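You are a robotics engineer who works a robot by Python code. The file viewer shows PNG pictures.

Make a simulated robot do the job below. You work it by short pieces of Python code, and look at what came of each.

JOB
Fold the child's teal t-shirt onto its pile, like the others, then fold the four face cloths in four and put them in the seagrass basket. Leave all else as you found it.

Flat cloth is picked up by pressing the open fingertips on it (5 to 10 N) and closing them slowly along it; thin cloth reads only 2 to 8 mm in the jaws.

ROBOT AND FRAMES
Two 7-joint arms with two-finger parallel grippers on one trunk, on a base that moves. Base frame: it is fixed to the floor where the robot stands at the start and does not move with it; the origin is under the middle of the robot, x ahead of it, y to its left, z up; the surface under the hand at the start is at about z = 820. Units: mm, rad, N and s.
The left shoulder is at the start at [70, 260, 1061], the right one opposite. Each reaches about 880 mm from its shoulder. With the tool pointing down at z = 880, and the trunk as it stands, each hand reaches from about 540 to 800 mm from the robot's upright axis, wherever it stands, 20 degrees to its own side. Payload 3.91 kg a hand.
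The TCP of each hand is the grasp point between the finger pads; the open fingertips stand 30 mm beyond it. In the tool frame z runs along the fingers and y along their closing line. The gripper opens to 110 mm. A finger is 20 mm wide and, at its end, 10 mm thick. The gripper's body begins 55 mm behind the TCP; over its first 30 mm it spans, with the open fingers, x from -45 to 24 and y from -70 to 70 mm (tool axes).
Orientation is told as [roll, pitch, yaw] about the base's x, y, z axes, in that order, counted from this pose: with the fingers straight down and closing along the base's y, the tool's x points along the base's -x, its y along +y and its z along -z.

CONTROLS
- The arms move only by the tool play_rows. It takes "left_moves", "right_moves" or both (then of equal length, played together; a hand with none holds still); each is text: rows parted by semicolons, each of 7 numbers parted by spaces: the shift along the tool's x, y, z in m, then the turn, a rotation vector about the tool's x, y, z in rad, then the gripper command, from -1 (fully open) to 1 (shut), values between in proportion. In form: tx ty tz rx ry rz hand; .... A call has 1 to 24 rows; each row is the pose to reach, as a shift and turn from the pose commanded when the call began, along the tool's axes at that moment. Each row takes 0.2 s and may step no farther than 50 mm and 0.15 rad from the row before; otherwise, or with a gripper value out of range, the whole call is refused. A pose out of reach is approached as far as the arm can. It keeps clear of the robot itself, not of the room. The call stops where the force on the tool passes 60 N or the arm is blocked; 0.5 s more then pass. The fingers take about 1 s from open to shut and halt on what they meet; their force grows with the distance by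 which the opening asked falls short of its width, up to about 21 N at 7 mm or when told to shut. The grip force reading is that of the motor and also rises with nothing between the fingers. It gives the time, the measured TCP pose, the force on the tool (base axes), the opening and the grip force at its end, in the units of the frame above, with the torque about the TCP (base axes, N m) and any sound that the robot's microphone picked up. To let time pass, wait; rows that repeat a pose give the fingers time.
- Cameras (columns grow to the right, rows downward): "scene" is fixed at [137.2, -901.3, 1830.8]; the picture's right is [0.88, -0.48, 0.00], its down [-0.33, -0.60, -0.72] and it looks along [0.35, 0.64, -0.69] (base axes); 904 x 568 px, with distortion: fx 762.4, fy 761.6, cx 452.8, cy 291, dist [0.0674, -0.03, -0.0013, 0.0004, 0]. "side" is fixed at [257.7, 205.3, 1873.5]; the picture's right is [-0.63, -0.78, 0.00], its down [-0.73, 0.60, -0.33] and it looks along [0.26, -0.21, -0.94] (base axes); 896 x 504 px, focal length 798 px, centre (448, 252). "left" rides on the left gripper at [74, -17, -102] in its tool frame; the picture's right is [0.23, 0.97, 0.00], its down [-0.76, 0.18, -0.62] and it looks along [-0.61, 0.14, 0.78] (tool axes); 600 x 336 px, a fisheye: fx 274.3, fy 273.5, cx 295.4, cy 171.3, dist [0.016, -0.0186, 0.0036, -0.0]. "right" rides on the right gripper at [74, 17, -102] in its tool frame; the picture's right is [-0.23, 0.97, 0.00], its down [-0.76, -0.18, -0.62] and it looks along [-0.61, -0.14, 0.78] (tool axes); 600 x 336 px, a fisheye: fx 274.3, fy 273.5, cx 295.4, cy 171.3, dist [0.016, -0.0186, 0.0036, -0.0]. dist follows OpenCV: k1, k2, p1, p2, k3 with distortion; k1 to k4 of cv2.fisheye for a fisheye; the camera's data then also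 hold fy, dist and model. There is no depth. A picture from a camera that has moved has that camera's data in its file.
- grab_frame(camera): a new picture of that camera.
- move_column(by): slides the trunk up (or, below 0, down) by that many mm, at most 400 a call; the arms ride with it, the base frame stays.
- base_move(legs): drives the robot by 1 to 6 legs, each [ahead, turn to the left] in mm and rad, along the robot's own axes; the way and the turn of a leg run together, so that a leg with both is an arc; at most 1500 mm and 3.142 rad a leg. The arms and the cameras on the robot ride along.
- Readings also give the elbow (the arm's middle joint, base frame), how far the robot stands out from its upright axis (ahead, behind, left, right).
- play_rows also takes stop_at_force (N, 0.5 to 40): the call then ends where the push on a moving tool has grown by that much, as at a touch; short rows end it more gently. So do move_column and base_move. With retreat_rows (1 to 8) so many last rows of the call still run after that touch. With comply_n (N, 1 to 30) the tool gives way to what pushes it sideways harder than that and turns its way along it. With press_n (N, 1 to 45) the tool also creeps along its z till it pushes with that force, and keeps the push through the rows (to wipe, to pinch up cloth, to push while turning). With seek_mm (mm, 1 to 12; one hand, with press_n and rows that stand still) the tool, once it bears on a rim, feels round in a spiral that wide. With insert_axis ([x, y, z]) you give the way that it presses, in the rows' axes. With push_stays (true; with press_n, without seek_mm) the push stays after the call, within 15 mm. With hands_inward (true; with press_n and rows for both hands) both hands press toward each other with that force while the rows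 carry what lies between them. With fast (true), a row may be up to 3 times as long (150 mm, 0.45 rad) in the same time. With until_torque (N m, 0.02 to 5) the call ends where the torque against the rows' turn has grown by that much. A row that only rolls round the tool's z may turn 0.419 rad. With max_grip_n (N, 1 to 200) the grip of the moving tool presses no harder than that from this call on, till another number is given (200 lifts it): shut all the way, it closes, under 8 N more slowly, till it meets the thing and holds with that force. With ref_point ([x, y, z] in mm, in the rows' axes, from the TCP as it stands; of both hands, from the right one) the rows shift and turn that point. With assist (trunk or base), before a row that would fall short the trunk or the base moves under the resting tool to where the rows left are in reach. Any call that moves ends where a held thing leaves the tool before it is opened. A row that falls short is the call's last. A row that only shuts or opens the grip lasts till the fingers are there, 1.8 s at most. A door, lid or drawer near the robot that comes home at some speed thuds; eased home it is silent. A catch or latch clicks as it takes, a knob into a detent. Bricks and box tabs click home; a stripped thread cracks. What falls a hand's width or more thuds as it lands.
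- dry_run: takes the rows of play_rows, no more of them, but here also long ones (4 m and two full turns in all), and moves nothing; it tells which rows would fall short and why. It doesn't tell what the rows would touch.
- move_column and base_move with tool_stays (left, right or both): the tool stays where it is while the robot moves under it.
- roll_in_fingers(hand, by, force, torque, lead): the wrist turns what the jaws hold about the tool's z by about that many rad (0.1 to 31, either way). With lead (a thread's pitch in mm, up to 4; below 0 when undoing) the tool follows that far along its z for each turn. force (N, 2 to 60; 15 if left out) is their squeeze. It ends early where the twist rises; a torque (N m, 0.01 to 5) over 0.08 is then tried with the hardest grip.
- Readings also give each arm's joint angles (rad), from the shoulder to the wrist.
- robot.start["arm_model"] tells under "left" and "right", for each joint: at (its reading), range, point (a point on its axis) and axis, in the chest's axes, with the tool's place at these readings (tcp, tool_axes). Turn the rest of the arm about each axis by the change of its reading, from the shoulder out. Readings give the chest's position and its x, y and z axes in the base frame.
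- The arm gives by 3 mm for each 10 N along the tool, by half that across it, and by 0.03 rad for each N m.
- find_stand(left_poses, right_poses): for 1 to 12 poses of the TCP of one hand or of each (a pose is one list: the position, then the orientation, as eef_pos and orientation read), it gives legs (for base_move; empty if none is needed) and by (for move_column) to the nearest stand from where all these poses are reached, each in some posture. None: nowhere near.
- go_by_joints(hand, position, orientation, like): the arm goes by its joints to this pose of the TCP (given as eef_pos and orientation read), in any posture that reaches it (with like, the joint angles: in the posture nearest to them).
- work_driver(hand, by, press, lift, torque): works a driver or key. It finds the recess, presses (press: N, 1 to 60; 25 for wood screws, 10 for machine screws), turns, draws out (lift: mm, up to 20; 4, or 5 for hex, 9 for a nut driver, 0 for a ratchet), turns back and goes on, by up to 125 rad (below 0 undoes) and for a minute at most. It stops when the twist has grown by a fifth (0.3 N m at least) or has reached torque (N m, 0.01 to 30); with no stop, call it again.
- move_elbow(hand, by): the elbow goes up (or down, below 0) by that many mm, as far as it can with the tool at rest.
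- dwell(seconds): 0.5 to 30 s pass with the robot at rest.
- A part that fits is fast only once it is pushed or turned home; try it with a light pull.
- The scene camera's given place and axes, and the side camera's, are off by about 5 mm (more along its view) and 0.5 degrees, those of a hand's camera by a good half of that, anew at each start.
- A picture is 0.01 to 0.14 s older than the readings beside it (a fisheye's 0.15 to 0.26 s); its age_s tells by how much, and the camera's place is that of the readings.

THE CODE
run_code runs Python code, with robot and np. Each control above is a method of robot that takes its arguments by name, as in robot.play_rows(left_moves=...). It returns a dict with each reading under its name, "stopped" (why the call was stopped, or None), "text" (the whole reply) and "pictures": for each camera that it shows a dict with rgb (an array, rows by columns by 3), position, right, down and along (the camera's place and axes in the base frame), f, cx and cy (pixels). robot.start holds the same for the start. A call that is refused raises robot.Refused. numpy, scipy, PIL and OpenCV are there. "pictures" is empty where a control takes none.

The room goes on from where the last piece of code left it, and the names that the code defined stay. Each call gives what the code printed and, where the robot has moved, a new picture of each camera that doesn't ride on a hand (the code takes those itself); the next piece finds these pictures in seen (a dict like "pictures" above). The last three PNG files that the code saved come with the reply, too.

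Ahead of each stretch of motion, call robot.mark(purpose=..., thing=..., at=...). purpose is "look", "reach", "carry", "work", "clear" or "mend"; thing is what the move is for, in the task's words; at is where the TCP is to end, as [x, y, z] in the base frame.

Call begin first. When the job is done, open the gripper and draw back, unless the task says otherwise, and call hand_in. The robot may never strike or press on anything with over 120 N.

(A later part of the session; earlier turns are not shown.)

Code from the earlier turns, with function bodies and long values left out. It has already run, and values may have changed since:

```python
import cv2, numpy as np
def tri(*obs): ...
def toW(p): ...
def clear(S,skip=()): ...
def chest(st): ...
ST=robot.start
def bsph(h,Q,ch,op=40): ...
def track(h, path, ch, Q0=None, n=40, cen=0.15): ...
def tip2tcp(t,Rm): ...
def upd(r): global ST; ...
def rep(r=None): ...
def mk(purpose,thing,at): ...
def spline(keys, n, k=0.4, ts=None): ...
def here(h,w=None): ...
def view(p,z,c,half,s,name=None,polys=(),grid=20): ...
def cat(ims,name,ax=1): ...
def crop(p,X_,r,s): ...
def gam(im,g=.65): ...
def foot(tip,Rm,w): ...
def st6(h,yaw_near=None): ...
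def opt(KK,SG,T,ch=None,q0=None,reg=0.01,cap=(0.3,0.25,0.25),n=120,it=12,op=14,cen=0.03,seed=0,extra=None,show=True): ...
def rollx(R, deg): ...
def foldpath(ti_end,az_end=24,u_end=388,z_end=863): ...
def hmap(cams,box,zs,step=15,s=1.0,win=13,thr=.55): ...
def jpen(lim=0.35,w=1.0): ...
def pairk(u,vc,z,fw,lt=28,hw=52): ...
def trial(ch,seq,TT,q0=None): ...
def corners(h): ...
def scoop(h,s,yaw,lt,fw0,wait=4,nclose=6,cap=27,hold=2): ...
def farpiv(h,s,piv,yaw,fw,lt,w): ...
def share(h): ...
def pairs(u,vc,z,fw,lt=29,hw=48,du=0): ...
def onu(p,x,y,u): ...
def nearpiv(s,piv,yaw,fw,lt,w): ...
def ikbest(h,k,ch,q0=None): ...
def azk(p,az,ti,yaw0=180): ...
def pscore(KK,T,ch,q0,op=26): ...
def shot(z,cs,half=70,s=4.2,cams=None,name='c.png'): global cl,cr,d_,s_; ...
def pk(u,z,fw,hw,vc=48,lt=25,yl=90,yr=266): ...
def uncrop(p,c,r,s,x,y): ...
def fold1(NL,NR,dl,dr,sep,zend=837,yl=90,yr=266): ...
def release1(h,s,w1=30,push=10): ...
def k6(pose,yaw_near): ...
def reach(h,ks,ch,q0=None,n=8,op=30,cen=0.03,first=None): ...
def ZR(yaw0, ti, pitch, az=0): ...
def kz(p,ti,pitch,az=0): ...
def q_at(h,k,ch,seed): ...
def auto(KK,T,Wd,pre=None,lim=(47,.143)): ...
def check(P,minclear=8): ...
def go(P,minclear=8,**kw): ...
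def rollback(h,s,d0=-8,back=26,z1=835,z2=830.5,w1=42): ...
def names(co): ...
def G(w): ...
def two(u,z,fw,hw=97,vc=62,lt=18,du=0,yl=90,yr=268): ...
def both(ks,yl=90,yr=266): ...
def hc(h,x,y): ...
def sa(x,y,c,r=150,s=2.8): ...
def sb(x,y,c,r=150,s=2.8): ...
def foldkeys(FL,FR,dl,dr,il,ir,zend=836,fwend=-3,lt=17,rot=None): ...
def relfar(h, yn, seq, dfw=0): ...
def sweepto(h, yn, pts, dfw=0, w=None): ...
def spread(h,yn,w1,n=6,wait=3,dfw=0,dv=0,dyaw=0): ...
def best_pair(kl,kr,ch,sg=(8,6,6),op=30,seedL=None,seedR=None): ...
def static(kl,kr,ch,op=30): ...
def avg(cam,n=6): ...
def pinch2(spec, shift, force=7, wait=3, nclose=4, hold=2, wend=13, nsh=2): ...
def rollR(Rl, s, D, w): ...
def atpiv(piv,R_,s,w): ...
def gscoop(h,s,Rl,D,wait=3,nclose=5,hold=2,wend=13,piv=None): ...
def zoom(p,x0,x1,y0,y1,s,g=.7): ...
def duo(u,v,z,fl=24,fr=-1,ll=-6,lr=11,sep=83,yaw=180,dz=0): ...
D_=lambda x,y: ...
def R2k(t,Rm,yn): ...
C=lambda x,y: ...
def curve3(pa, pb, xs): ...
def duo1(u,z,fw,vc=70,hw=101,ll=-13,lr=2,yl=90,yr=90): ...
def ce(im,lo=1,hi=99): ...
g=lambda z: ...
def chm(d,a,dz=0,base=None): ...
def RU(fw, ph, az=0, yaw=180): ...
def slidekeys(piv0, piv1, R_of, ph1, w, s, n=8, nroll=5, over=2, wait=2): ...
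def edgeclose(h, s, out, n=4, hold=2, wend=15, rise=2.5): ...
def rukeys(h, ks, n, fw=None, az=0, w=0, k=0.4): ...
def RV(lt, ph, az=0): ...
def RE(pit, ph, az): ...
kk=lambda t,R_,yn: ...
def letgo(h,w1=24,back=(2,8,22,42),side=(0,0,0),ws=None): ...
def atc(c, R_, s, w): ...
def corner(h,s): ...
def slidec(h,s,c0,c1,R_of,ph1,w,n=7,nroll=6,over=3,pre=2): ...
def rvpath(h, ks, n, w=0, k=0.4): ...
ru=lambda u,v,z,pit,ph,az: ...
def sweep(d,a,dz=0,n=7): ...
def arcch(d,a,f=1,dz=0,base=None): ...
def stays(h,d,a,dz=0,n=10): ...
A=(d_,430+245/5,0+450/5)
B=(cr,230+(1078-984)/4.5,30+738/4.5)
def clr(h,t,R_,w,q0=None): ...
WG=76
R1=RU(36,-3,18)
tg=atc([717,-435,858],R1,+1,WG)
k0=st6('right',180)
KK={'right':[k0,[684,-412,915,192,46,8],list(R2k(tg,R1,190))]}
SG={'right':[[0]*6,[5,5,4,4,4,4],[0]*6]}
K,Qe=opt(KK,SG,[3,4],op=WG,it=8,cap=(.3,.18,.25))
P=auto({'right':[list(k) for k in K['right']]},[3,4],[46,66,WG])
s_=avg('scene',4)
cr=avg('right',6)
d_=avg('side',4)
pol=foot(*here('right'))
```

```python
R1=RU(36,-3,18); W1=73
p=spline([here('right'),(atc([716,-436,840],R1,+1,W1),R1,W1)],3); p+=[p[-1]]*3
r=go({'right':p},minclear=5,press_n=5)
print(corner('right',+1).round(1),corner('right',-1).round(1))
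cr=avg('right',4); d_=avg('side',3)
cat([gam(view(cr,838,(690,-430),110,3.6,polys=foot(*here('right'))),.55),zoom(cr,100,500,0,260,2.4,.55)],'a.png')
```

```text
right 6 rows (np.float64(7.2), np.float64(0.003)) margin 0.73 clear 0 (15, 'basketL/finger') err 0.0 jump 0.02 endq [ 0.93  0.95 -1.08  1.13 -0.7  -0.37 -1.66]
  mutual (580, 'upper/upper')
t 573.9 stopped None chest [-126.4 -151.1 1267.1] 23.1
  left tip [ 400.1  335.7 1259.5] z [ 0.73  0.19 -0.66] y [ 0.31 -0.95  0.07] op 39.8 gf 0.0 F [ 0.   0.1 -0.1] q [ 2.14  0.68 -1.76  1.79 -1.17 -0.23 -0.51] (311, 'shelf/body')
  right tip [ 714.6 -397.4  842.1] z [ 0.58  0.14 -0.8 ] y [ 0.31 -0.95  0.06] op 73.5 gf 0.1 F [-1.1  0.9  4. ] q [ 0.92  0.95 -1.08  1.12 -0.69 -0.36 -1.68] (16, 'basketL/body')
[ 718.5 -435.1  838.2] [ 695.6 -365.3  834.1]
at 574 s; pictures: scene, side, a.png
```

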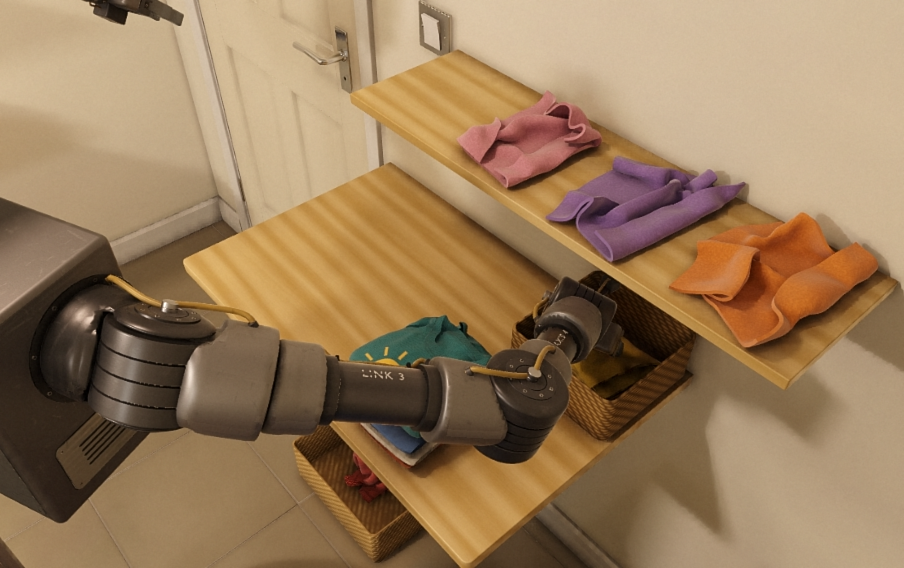

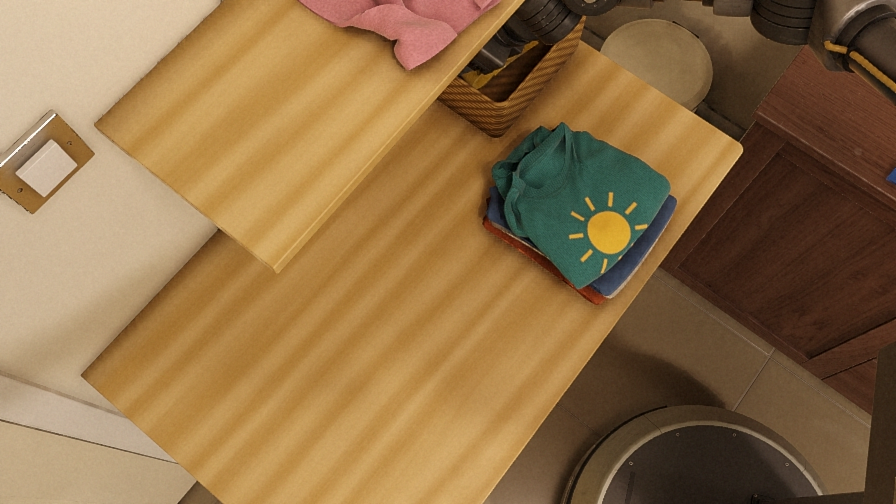

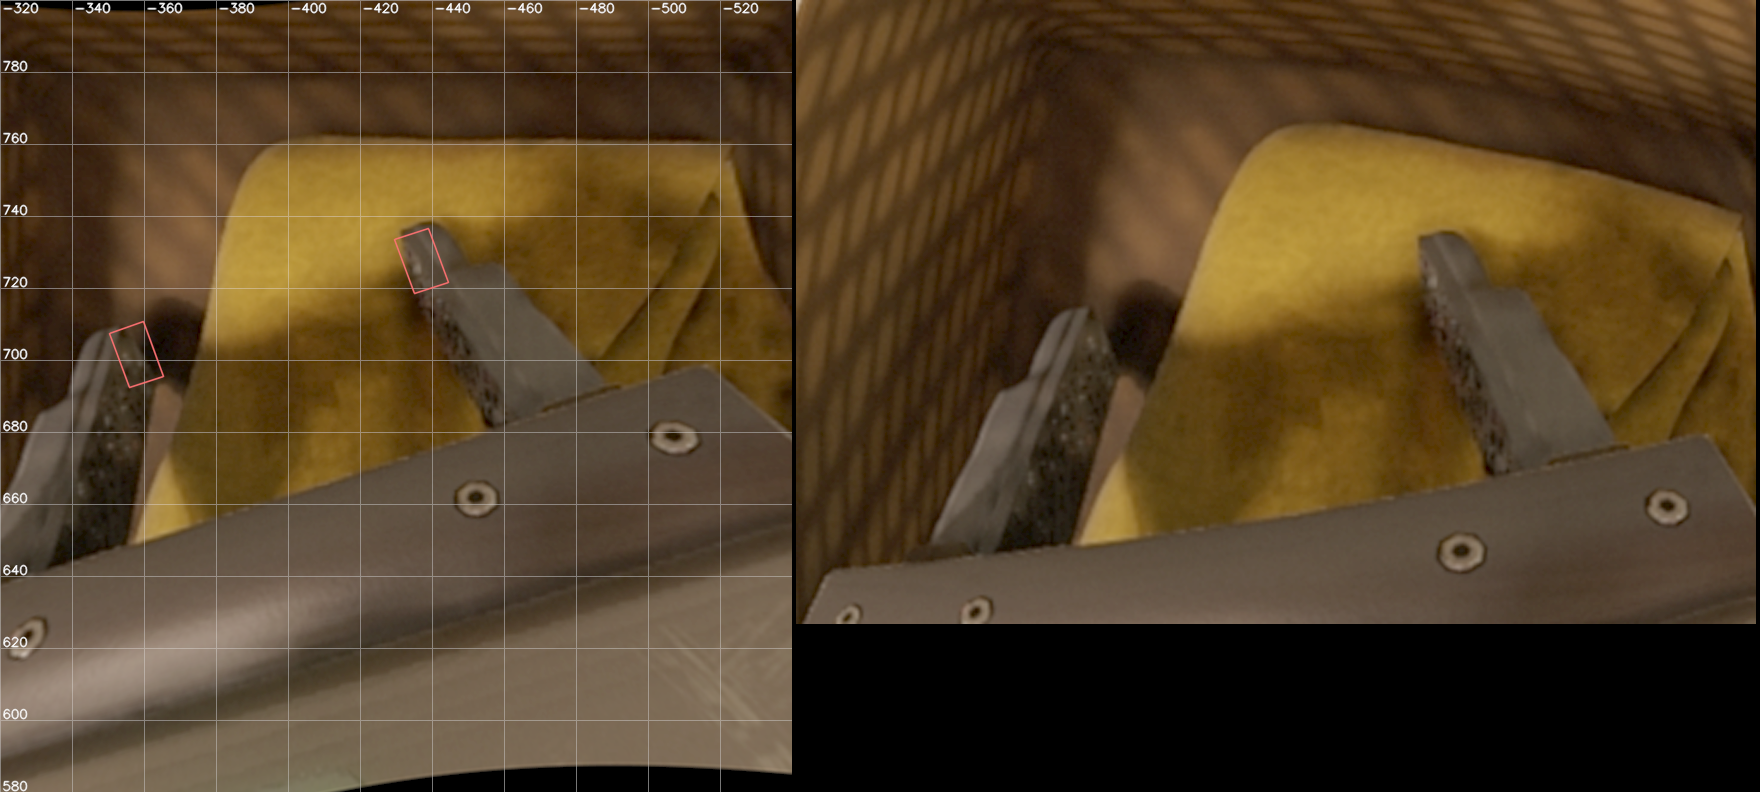

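```python
c0=corner('right',+1); p=[]
for w in np.linspace(73,26,7)[1:]:
    R_=RU(36,-np.degrees(np.arcsin(6/(w+10))),18); p.append((atc(c0,R_,+1,w),R_,w))
p+=[(atc(c0,R_,+1,17),R_,0)]*3
r=go({'right':p},minclear=5,press_n=5)
print(corner('right',+1).round(1),corner('right',-1).round(1))
cr=avg('right',4); d_=avg('side',3); s_=avg('scene',3)
cat([zoom(d_,430,600,0,140,4,.5),zoom(cr,100,500,0,260,2.4,.55)],'a.png')
```

```text
right 9 rows (np.float64(4.5), np.float64(0.03)) margin 0.77 clear 0 (17, 'basketL/body') err 0.0 jump 0.02 endq [ 0.95  0.95 -1.12  1.09 -0.67 -0.42 -1.74]
  mutual (579, 'upper/upper')
t 576.0 stopped None chest [-126.7 -150.8 1267.2] 23.1
  left tip [ 399.9  336.  1259.7] z [ 0.73  0.19 -0.66] y [ 0.31 -0.95  0.07] op 39.8 gf 0.1 F [0.  0.  0.1] q [ 2.14  0.68 -1.75  1.79 -1.17 -0.23 -0.51] (311, 'shelf/body')
  right tip [ 723.8 -422.9  842.7] z [ 0.6   0.05 -0.8 ] y [ 0.3  -0.94  0.16] op 11.2 gf 21.0 F [-0.5  1.3  4.6] q [ 0.94  0.95 -1.12  1.09 -0.66 -0.42 -1.74] (26, 'basketF/body')
[ 718.1 -431.5  837.8] [ 714.7 -421.   836. ]
at 576 s; pictures: scene, side, a.png
```

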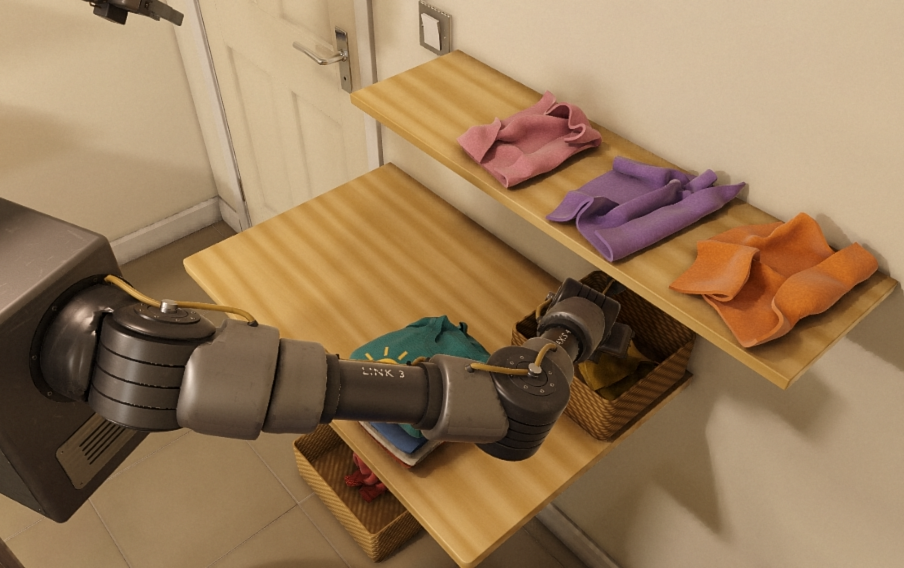

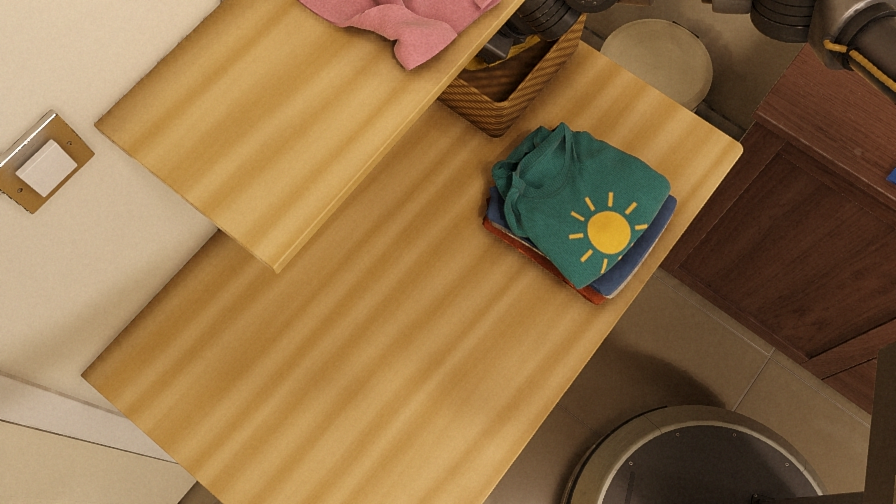

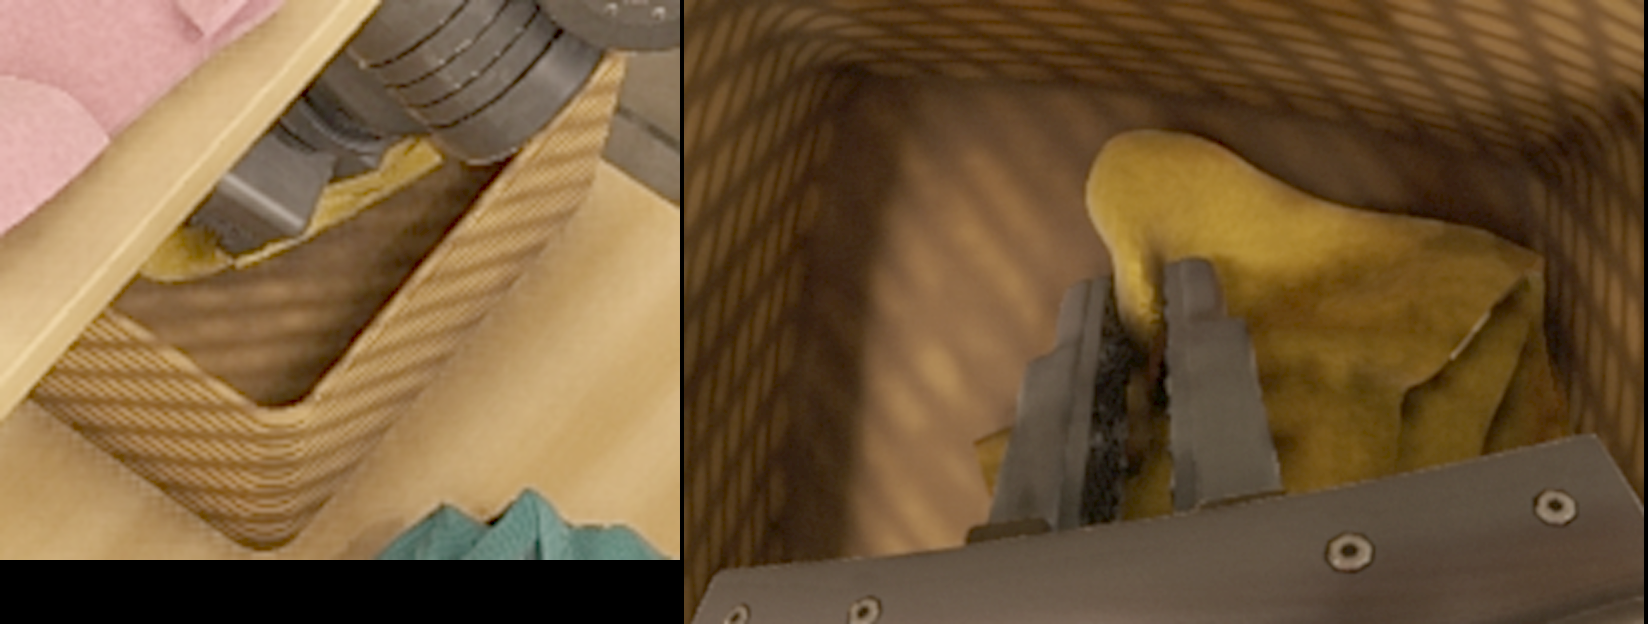

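```python
k0=st6('right',190)
KK={'right':[k0,[714,-414,885,196,42,4],[698,-398,930,192,52,6],[686,-385,965,188,58,8]]}
SG={'right':[[0]*6,[3,3,2,3,2,3],[4,4,3,3,3,4],[4,4,3,3,3,4]]}
K,Qe=opt(KK,SG,[2,3,2],op=14,it=10,cap=(.3,.2,.25))
P=auto({'right':[list(k) for k in K['right']]},[2,3,2],[0]*4)
r=go(P)
cr=avg('right',4); d_=avg('side',3); s_=avg('scene',3)
cat([zoom(d_,430,600,0,140,4,.5),zoom(cr,100,500,0,260,2.4,.55)],'a.png')
cat([zoom(s_,540,700,270,420,5,.5)],'b.png')
```

```text
score -0.001 [[1.6  0.21]]
right [[724, -423, 843, 201, 37, 4], [716, -414, 885, 194, 43, 5], [698, -398, 930, 191, 52, 6], [686, -386, 964, 188, 58, 8]] endq [ 0.8   1.17 -1.04  1.71 -0.34 -0.79 -1.49]
  right 7 rows (np.float64(22.6), np.float64(0.089)) margin 0.8 clear 1 (21, 'basketF/body') err 0.0 jump 0.12 endq [ 0.8   1.17 -1.04  1.71 -0.34 -0.79 -1.49]
  mutual (583, 'upper/upper')
t 577.9 stopped None chest [-125.7 -151.3 1267.1] 23.1
  left tip [ 400.8  335.5 1259.5] z [ 0.73  0.19 -0.66] y [ 0.31 -0.95  0.07] op 39.8 gf 0.0 F [ 0.3 -0.1 -0.2] q [ 2.14  0.68 -1.75  1.79 -1.17 -0.23 -0.51] (311, 'shelf/body')
  right tip [ 687.3 -386.5  961.7] z [ 0.84  0.08 -0.53] y [ 0.12 -0.99  0.05] op 10.0 gf 18.2 F [-0.2 -0.4 -0.3] q [ 0.8   1.16 -1.03  1.71 -0.35 -0.79 -1.49] (28, 'shelf/cam')
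at 578 s; pictures: scene, side, a.png, b.png
```

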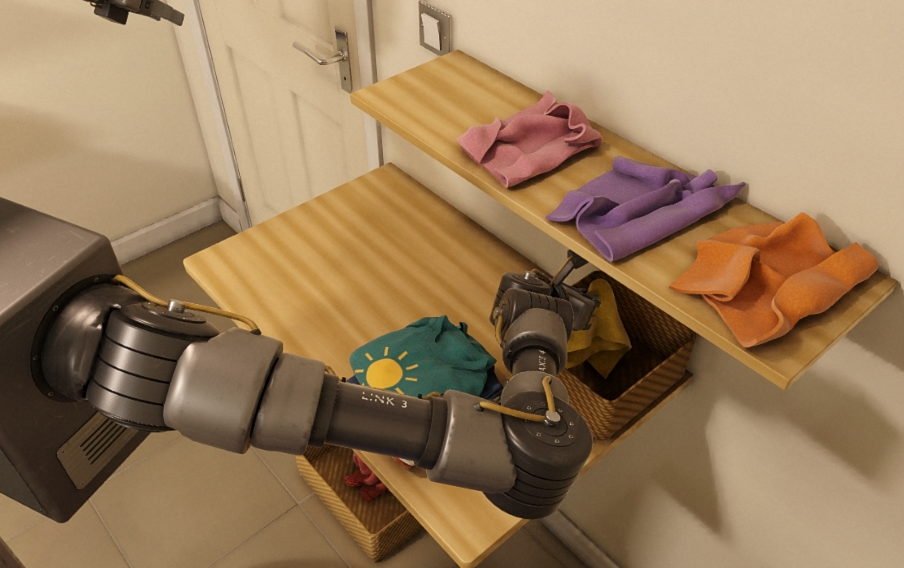

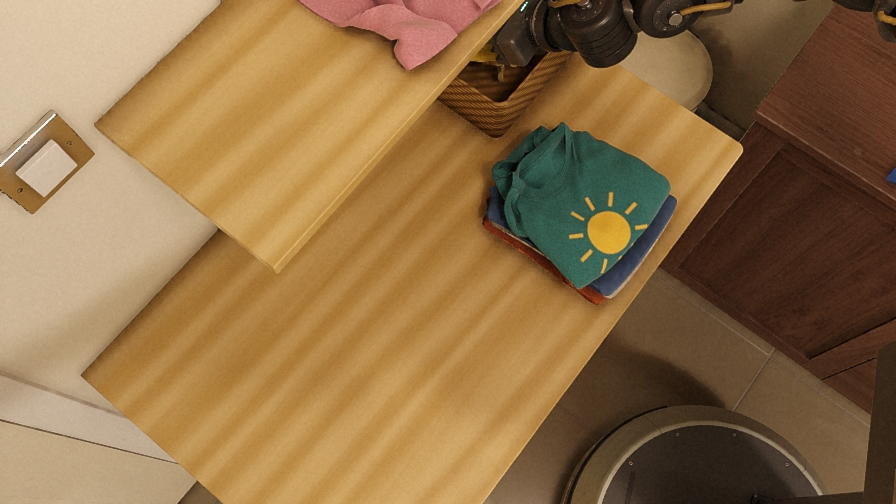

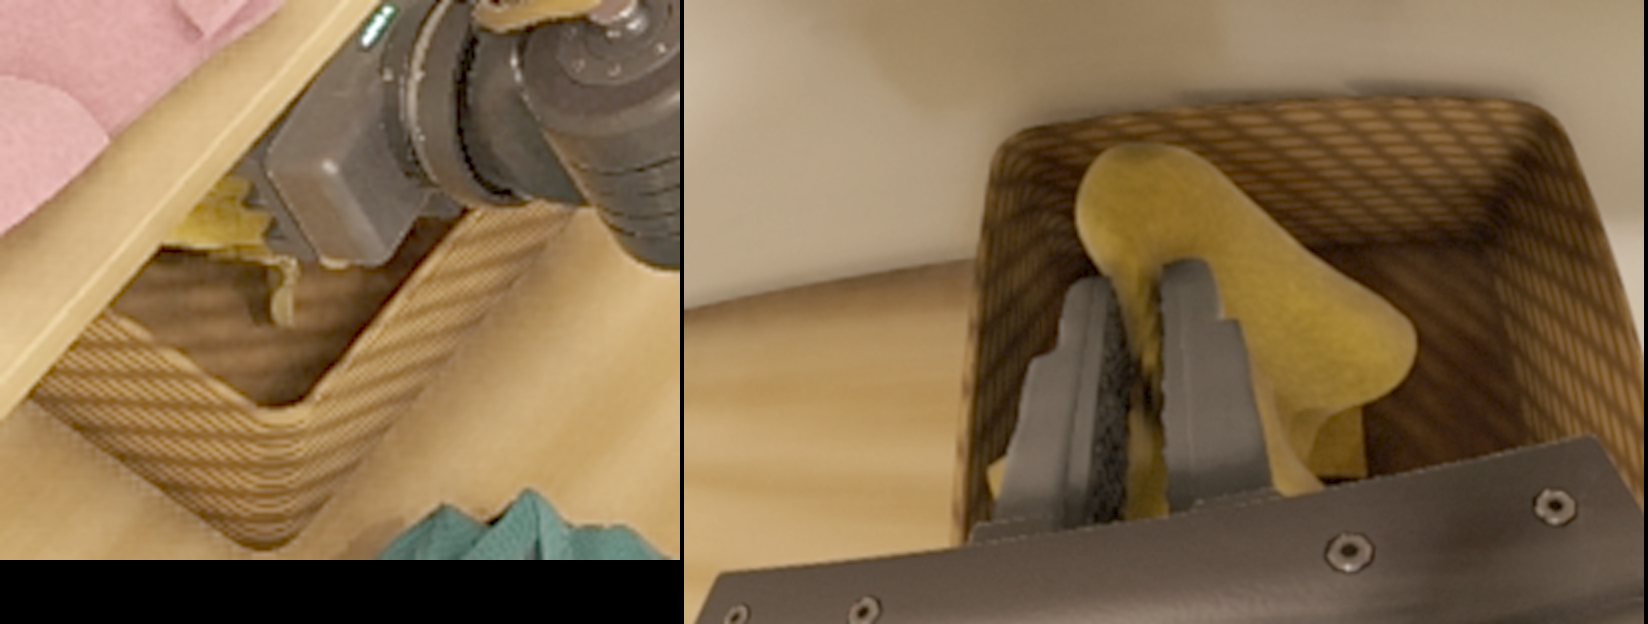

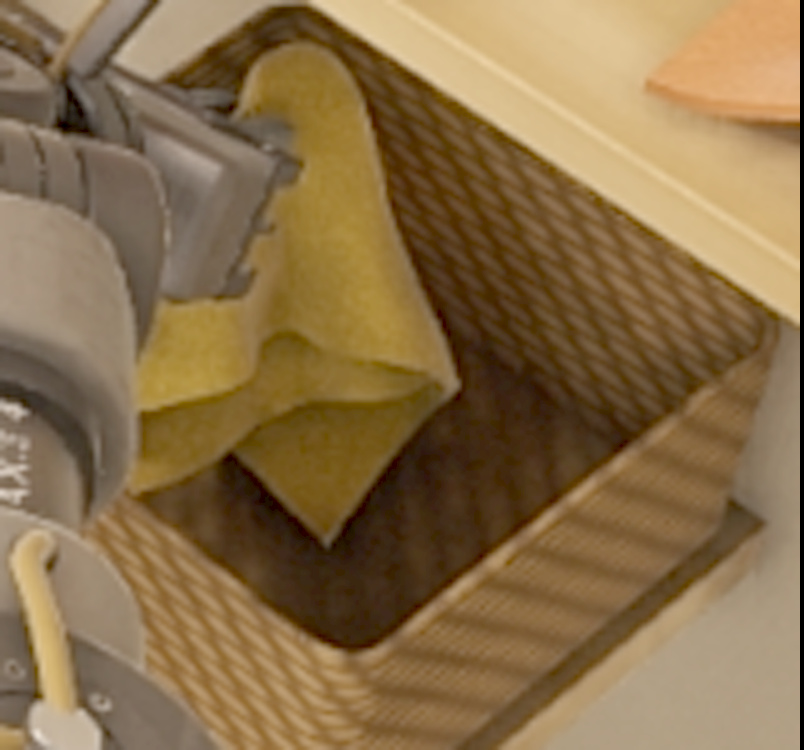

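```python
k0=st6('right',190)
KK={'right':[k0,[675,-290,972,185,57,10],[640,-170,965,184,50,8],[560,-85,935,183,42,2],[520,-15,885,183,38,-5],[505,50,850,183,36,-10]]}
SG={'right':[[0]*6,[4,6,3,3,3,5],[6,6,4,4,4,5],[8,6,4,3,3,5],[8,4,3,2,2,4],[10,6,0,2,1,3]]}
K,Qe=opt(KK,SG,[3,4,4,3,3],op=14,it=12,cap=(.3,.25,.25))
P=auto({'right':[list(k) for k in K['right']]},[3,4,4,3,3],[0]*6)
print(check(P))
```

```text
score -0.014 [[0.36 0.27]]
right [[687, -386, 962, 188, 58, 8], [680, -295, 967, 184, 59, 11], [643, -172, 962, 182, 53, 11], [586, -71, 936, 182, 44, -9], [532, -11, 884, 184, 38, -13], [514, 52, 850, 181, 36, -11]] endq [ 0.93 -0.09 -0.9   0.97 -0.93 -1.57 -1.1 ]
  right 17 rows (np.float64(34.0), np.float64(0.1)) margin 0.18 clear 5 (27, 'shelf/cam') err 0.0 jump 0.21 endq [ 0.92 -0.09 -0.9   0.97 -0.91 -1.57 -1.12]
  mutual (267, 'body/w6')
True
at 578 s; pictures: none, as the robot has not moved
```

```python
mk('mend','yellow face cloth',[496,58,874])
r=go(P)
cr=avg('right',4); d_=avg('side',3); s_=avg('scene',3)
cat([gam(crop(d_,(510,10,840),110,3.6),.8),zoom(cr,150,550,0,260,2.4,.7)],'a.png')
cat([view(d_,835,(510,10),120,3.2),view(s_,835,(510,10),120,3.2)],'b.png')
```

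```text
right 17 rows (np.float64(34.0), np.float64(0.1)) margin 0.18 clear 5 (27, 'shelf/cam') err 0.0 jump 0.21 endq [ 0.92 -0.09 -0.9   0.97 -0.91 -1.57 -1.12]
  mutual (267, 'body/w6')
t 582.3 stopped None chest [-125.7 -151.7 1267.1] 23.1
  left tip [ 400.9  335.1 1259.6] z [ 0.73  0.19 -0.66] y [ 0.31 -0.95  0.07] op 39.8 gf 0.0 F [ 0.2 -0.   0. ] q [ 2.14  0.68 -1.75  1.79 -1.17 -0.23 -0.51] (310, 'shelf/body')
  right tip [514.8  52.4 849.2] z [ 0.58 -0.15 -0.8 ] y [-0.03 -0.99  0.17] op 9.4 gf 16.7 F [ 0.1 -0.2 -0.2] q [ 0.93 -0.09 -0.9   0.97 -0.9  -1.57 -1.13] (58, 'pile/elbow')
at 582 s; pictures: scene, side, a.png, b.png
```

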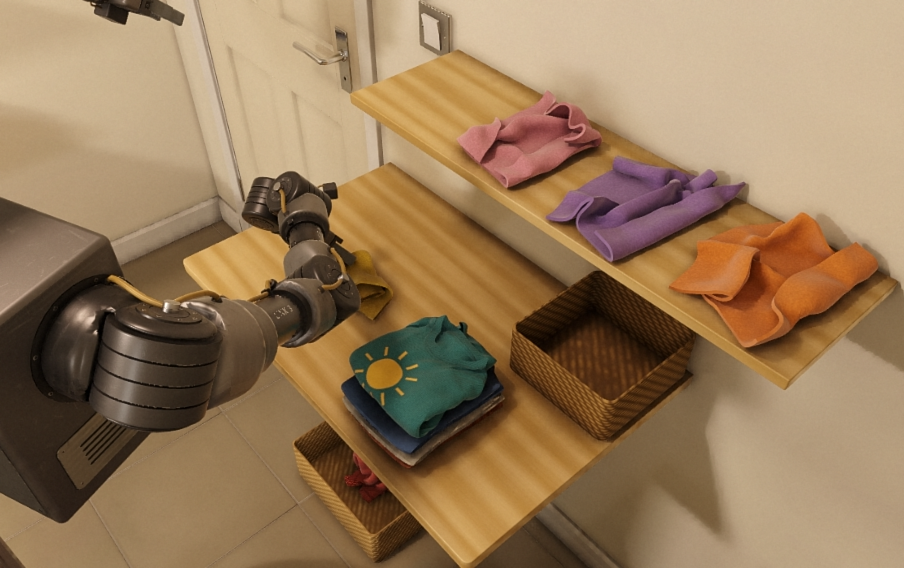

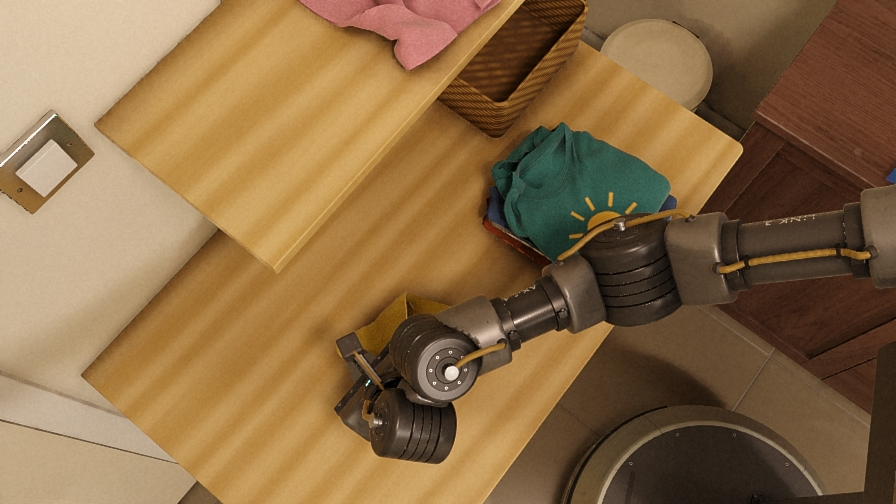

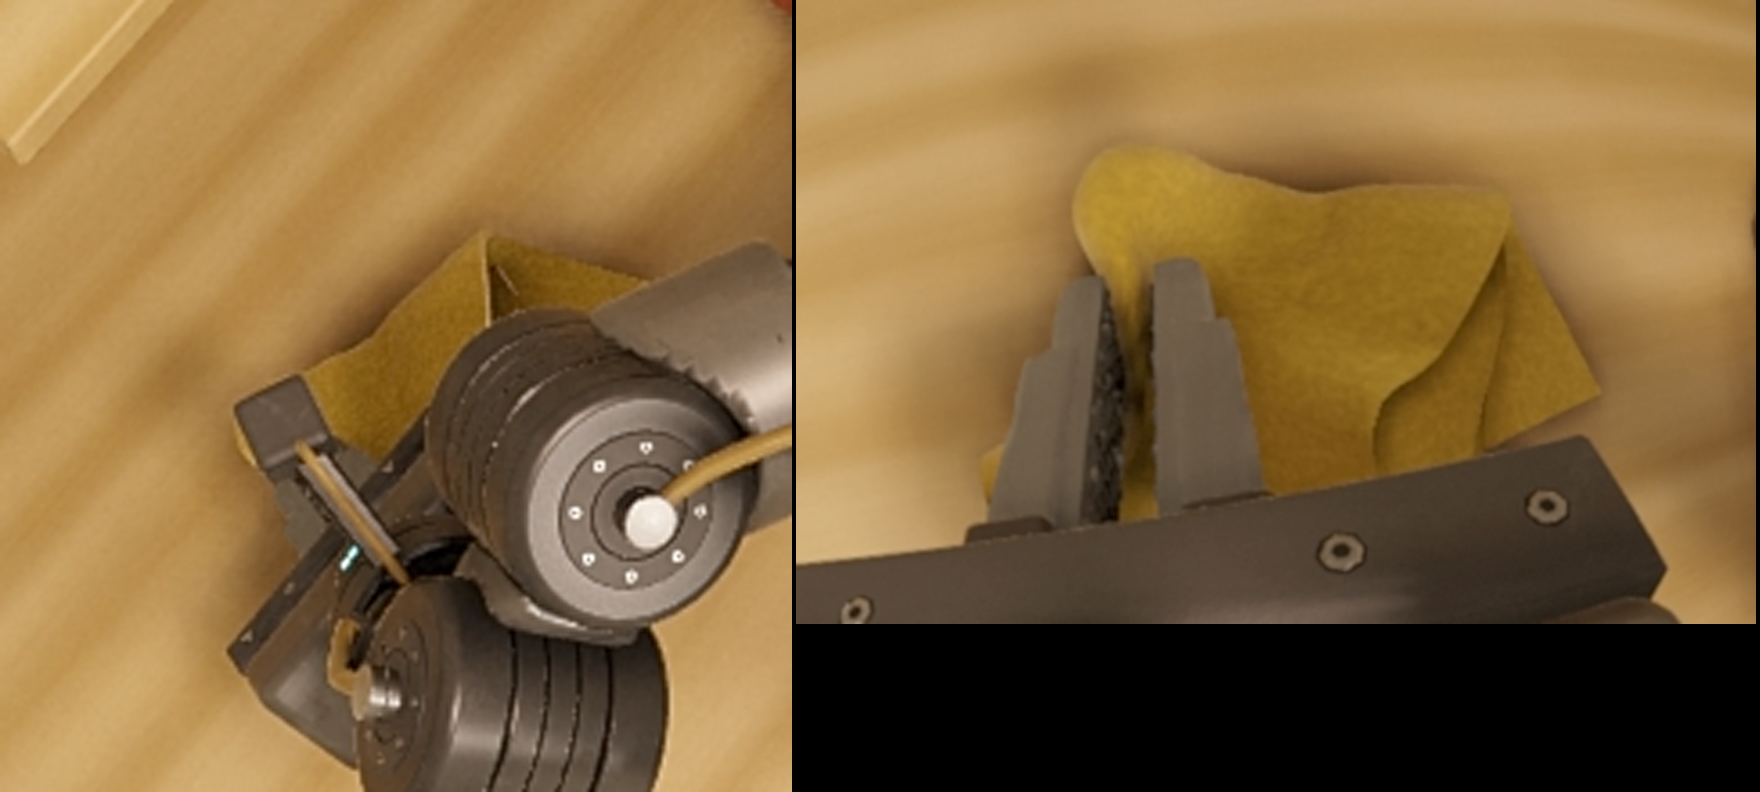

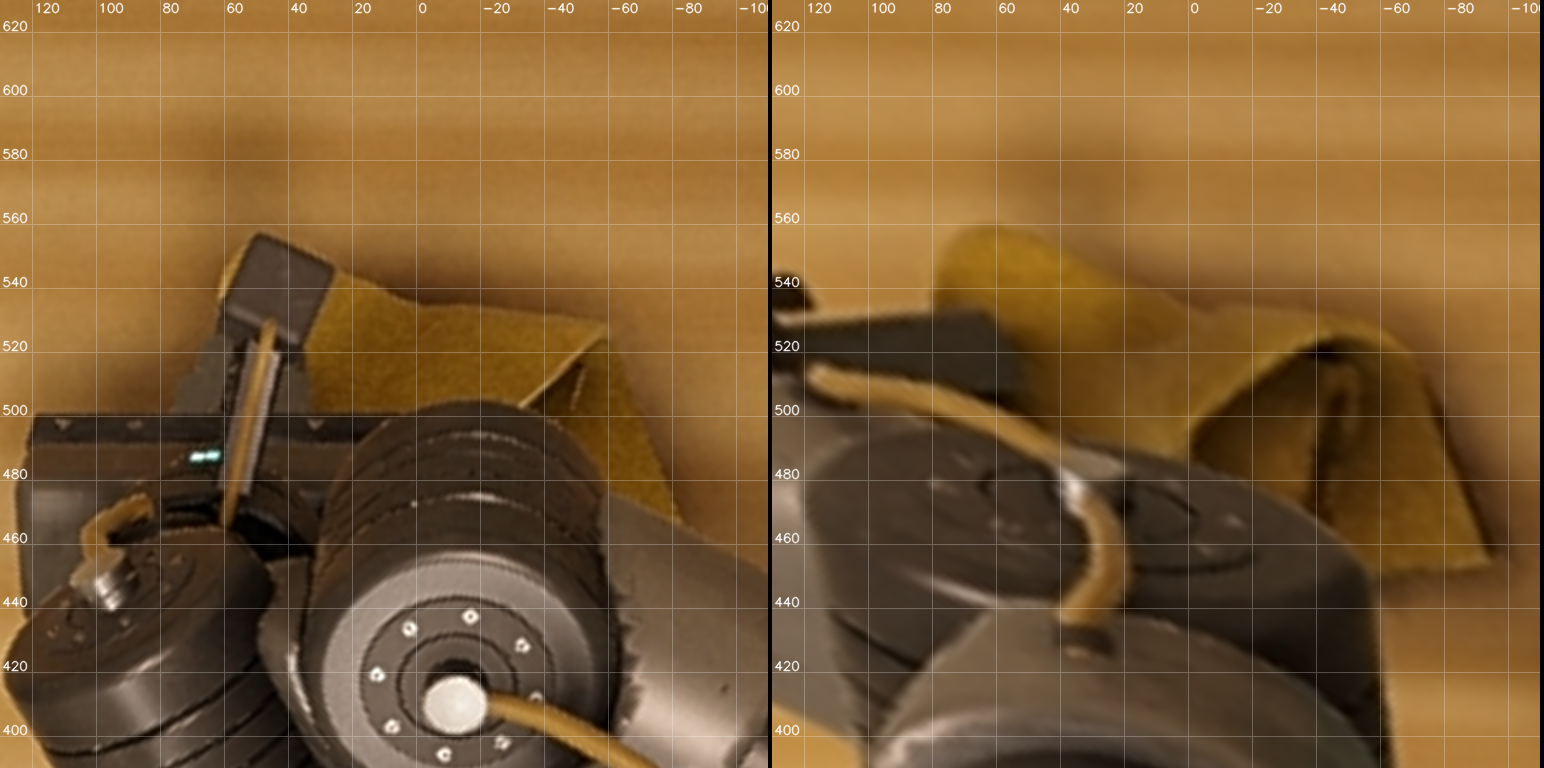

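```python
k0=st6('right',180)
KK={'right':[k0,[514,66,850,181,36,-10],[503,76,872,184,36,-6],[470,50,925,210,28,14],[440,20,950,235,18,30]]}
P=auto(KK,[2,2,3,3],[12,44,56,50,44])
r=go(P)
cr=avg('right',4); d_=avg('side',3); s_=avg('scene',3)
cat([gam(view(cr,838,(480,10),120,3.2),.8),view(d_,838,(480,10),120,3.2)],'a.png')
cat([zoom(cr,100,600,0,336,2,.7),gam(crop(s_,(480,10,840),90,3.8),.7)],'b.png')
```

```text
right 13 rows (np.float64(15.4), np.float64(0.126)) margin 0.01 clear 12 (68, 'pile/fore') err 33.2 jump 0.51 endq [ 0.43 -0.39  0.1   1.81 -0.73 -1.75 -2.99]
  mutual (231, 'body/w6')
Traceback (most recent call last):
  File "code328", line 5, in <module>
    r=go(P)
  File "code196", line 26, in go
    assert check(P,minclear),'check failed'
           ~~~~~^^^^^^^^^^^^
AssertionError: check failed
at 582 s; pictures: none, as the robot has not moved
```

```python
KK={'right':[k0,[514,66,850,181,36,-10],[505,74,872,182,36,-6],[490,40,925,186,30,6]]}
P=auto(KK,[2,2,3],[12,44,56,56])
r=go(P)
cr=avg('right',4); d_=avg('side',3); s_=avg('scene',3)
cat([gam(view(cr,838,(480,10),120,3.2),.8),view(d_,838,(480,10),120,3.2)],'a.png')
cat([zoom(cr,100,600,0,336,2,.7),gam(crop(s_,(480,10,840),90,3.8),.7)],'b.png')
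```

```text
right 7 rows (np.float64(29.4), np.float64(0.091)) margin 0.17 clear 6 (24, 'pile/elbow') err 0.0 jump 0.29 endq [ 0.69 -0.19 -0.24  1.42 -1.21 -1.84 -1.4 ]
  mutual (234, 'body/w6')
t 584.4 stopped None chest [-125.5 -150.7 1266.5] 23.1
  left tip [ 401.   336.1 1259.2] z [ 0.73  0.19 -0.66] y [ 0.31 -0.95  0.07] op 39.8 gf 0.1 F [ 0.1 -0.  -0.4] q [ 2.14  0.68 -1.75  1.79 -1.17 -0.23 -0.51] (311, 'shelf/body')
  right tip [490.9  40.7 924.6] z [ 0.5   0.09 -0.86] y [ 0.11 -0.99 -0.04] op 55.8 gf 0.1 F [-0.1 -0.3  0.1] q [ 0.69 -0.18 -0.25  1.43 -1.16 -1.83 -1.44] (22, 'pile/elbow')
at 584 s; pictures: scene, side, a.png, b.png
```

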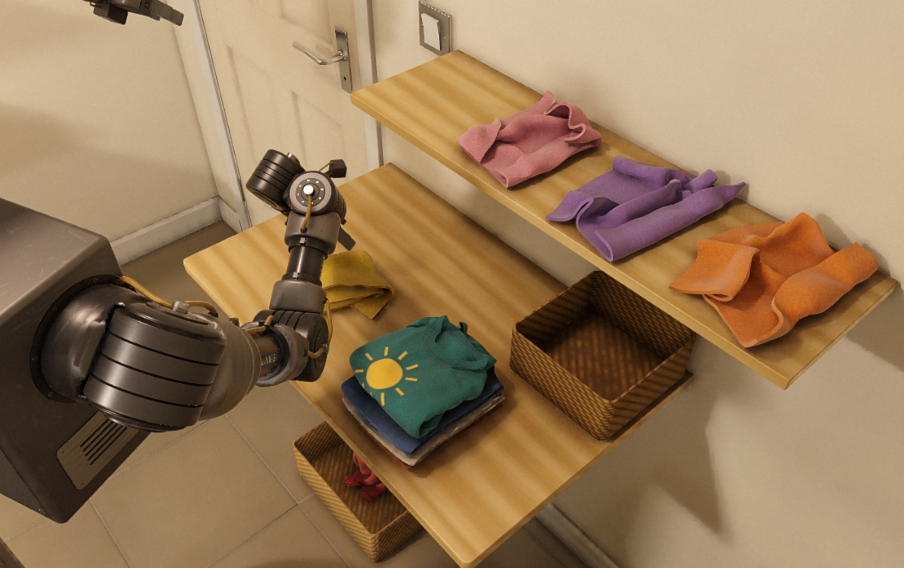

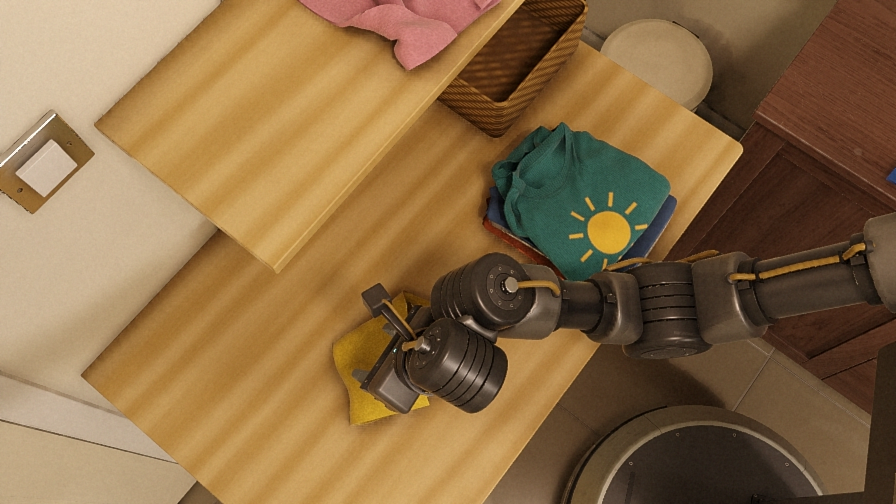

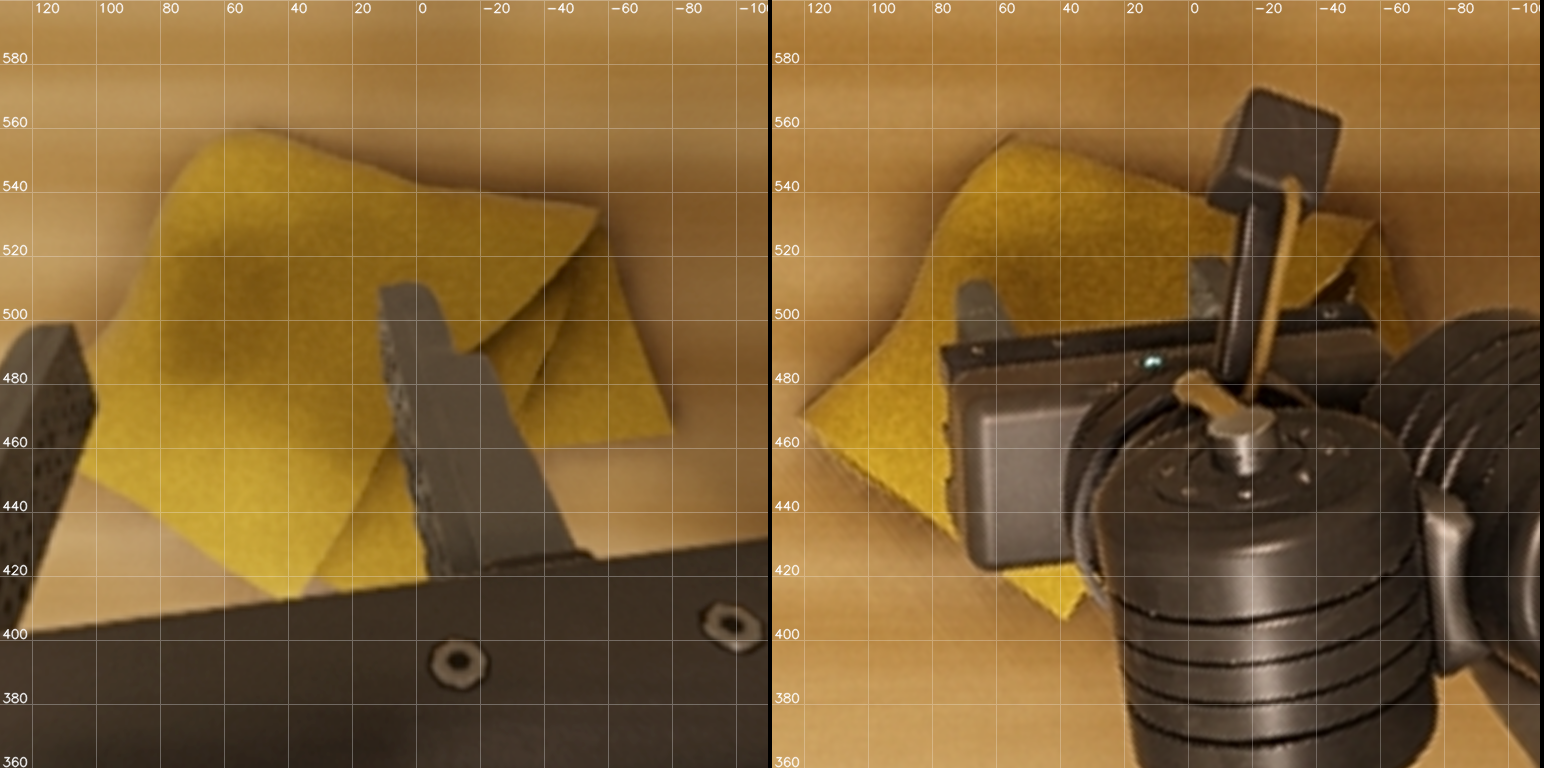

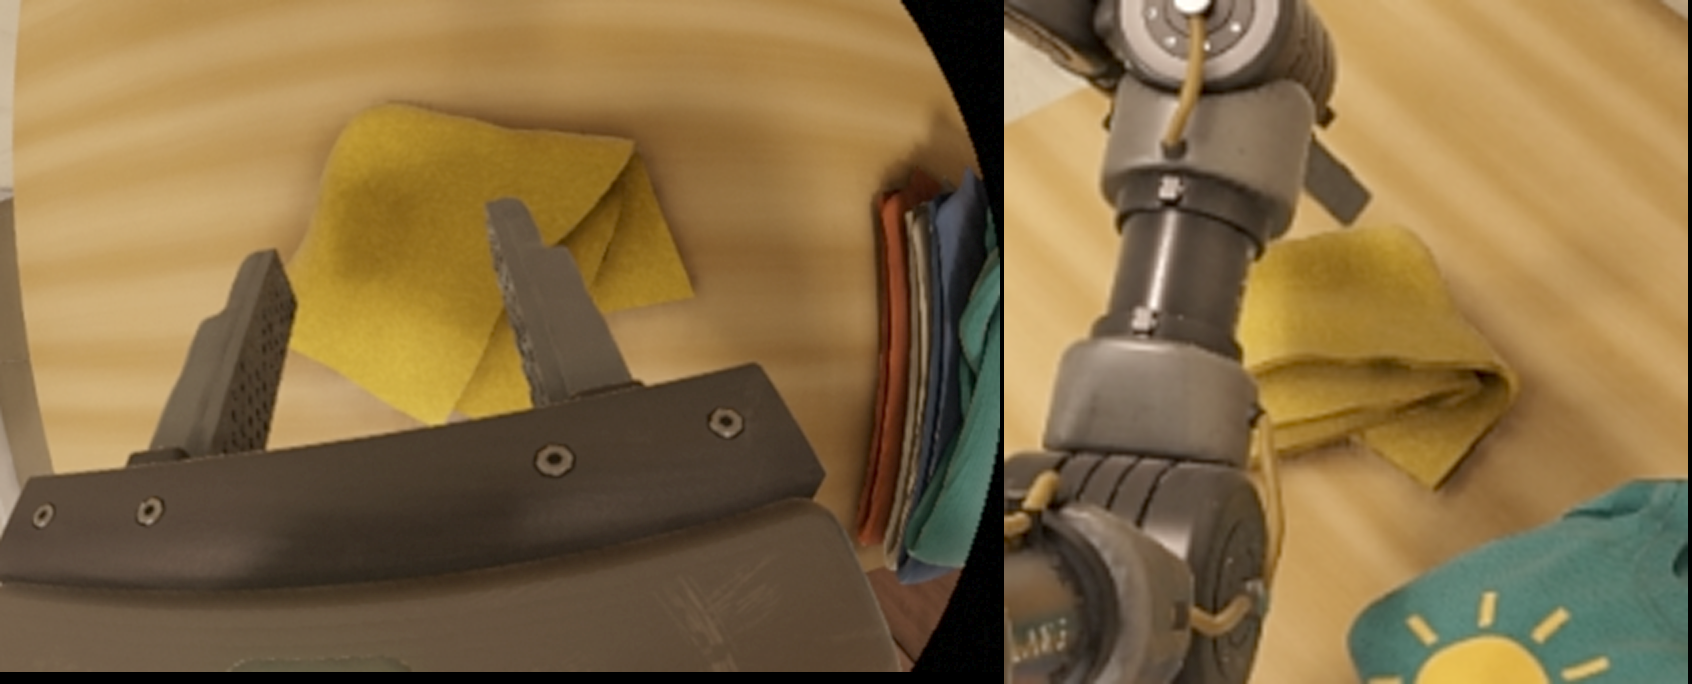

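```python
print(toW(ST['right_elbow']) if 'right_elbow' in ST else [k for k in ST if 'elbow' in k])
mk('mend','yellow face cloth',tip2tcp(*here('right')[:2]))
r=upd(robot.move_elbow(hand='right',by=200)); rep(r); print(r['text'][:300])
```

```text
[ 249.23 -190.45 1000.  ]
t 587.0 stopped None chest [-125.7 -150.7 1266.5] 23.1
  left tip [ 400.8  336.1 1259.4] z [ 0.73  0.19 -0.66] y [ 0.31 -0.95  0.07] op 39.8 gf 0.2 F [-0.2  0.1 -0.3] q [ 2.14  0.68 -1.75  1.79 -1.17 -0.23 -0.51] (311, 'shelf/body')
  right tip [490.2  41.1 925.6] z [ 0.5   0.09 -0.86] y [ 0.12 -0.99 -0.04] op 55.8 gf 0.0 F [-0.1  0.  -0.1] q [ 0.85  0.01 -1.11  1.43  1.18 -1.84 -2.98] (27, 'pile/elbow')
clock: 587.0
left_eef_pos: [297.1, 405.7, 1279.2]
left_orientation: [0.11, 0.843, -2.52]
left_ft_force: [-0.2, 0.1, -0.3]
left_ft_torque: [0.01, -0.05, -0.04]
left_opening: 39.8
left_gripper_force: 0.2
left_joint angles: [2.145, 0.679, -1.754, 1.792, -1.168, -0.227, -0.51]
left_elbow: [-94.0, 406.0,
at 587 s; pictures: scene, side
```

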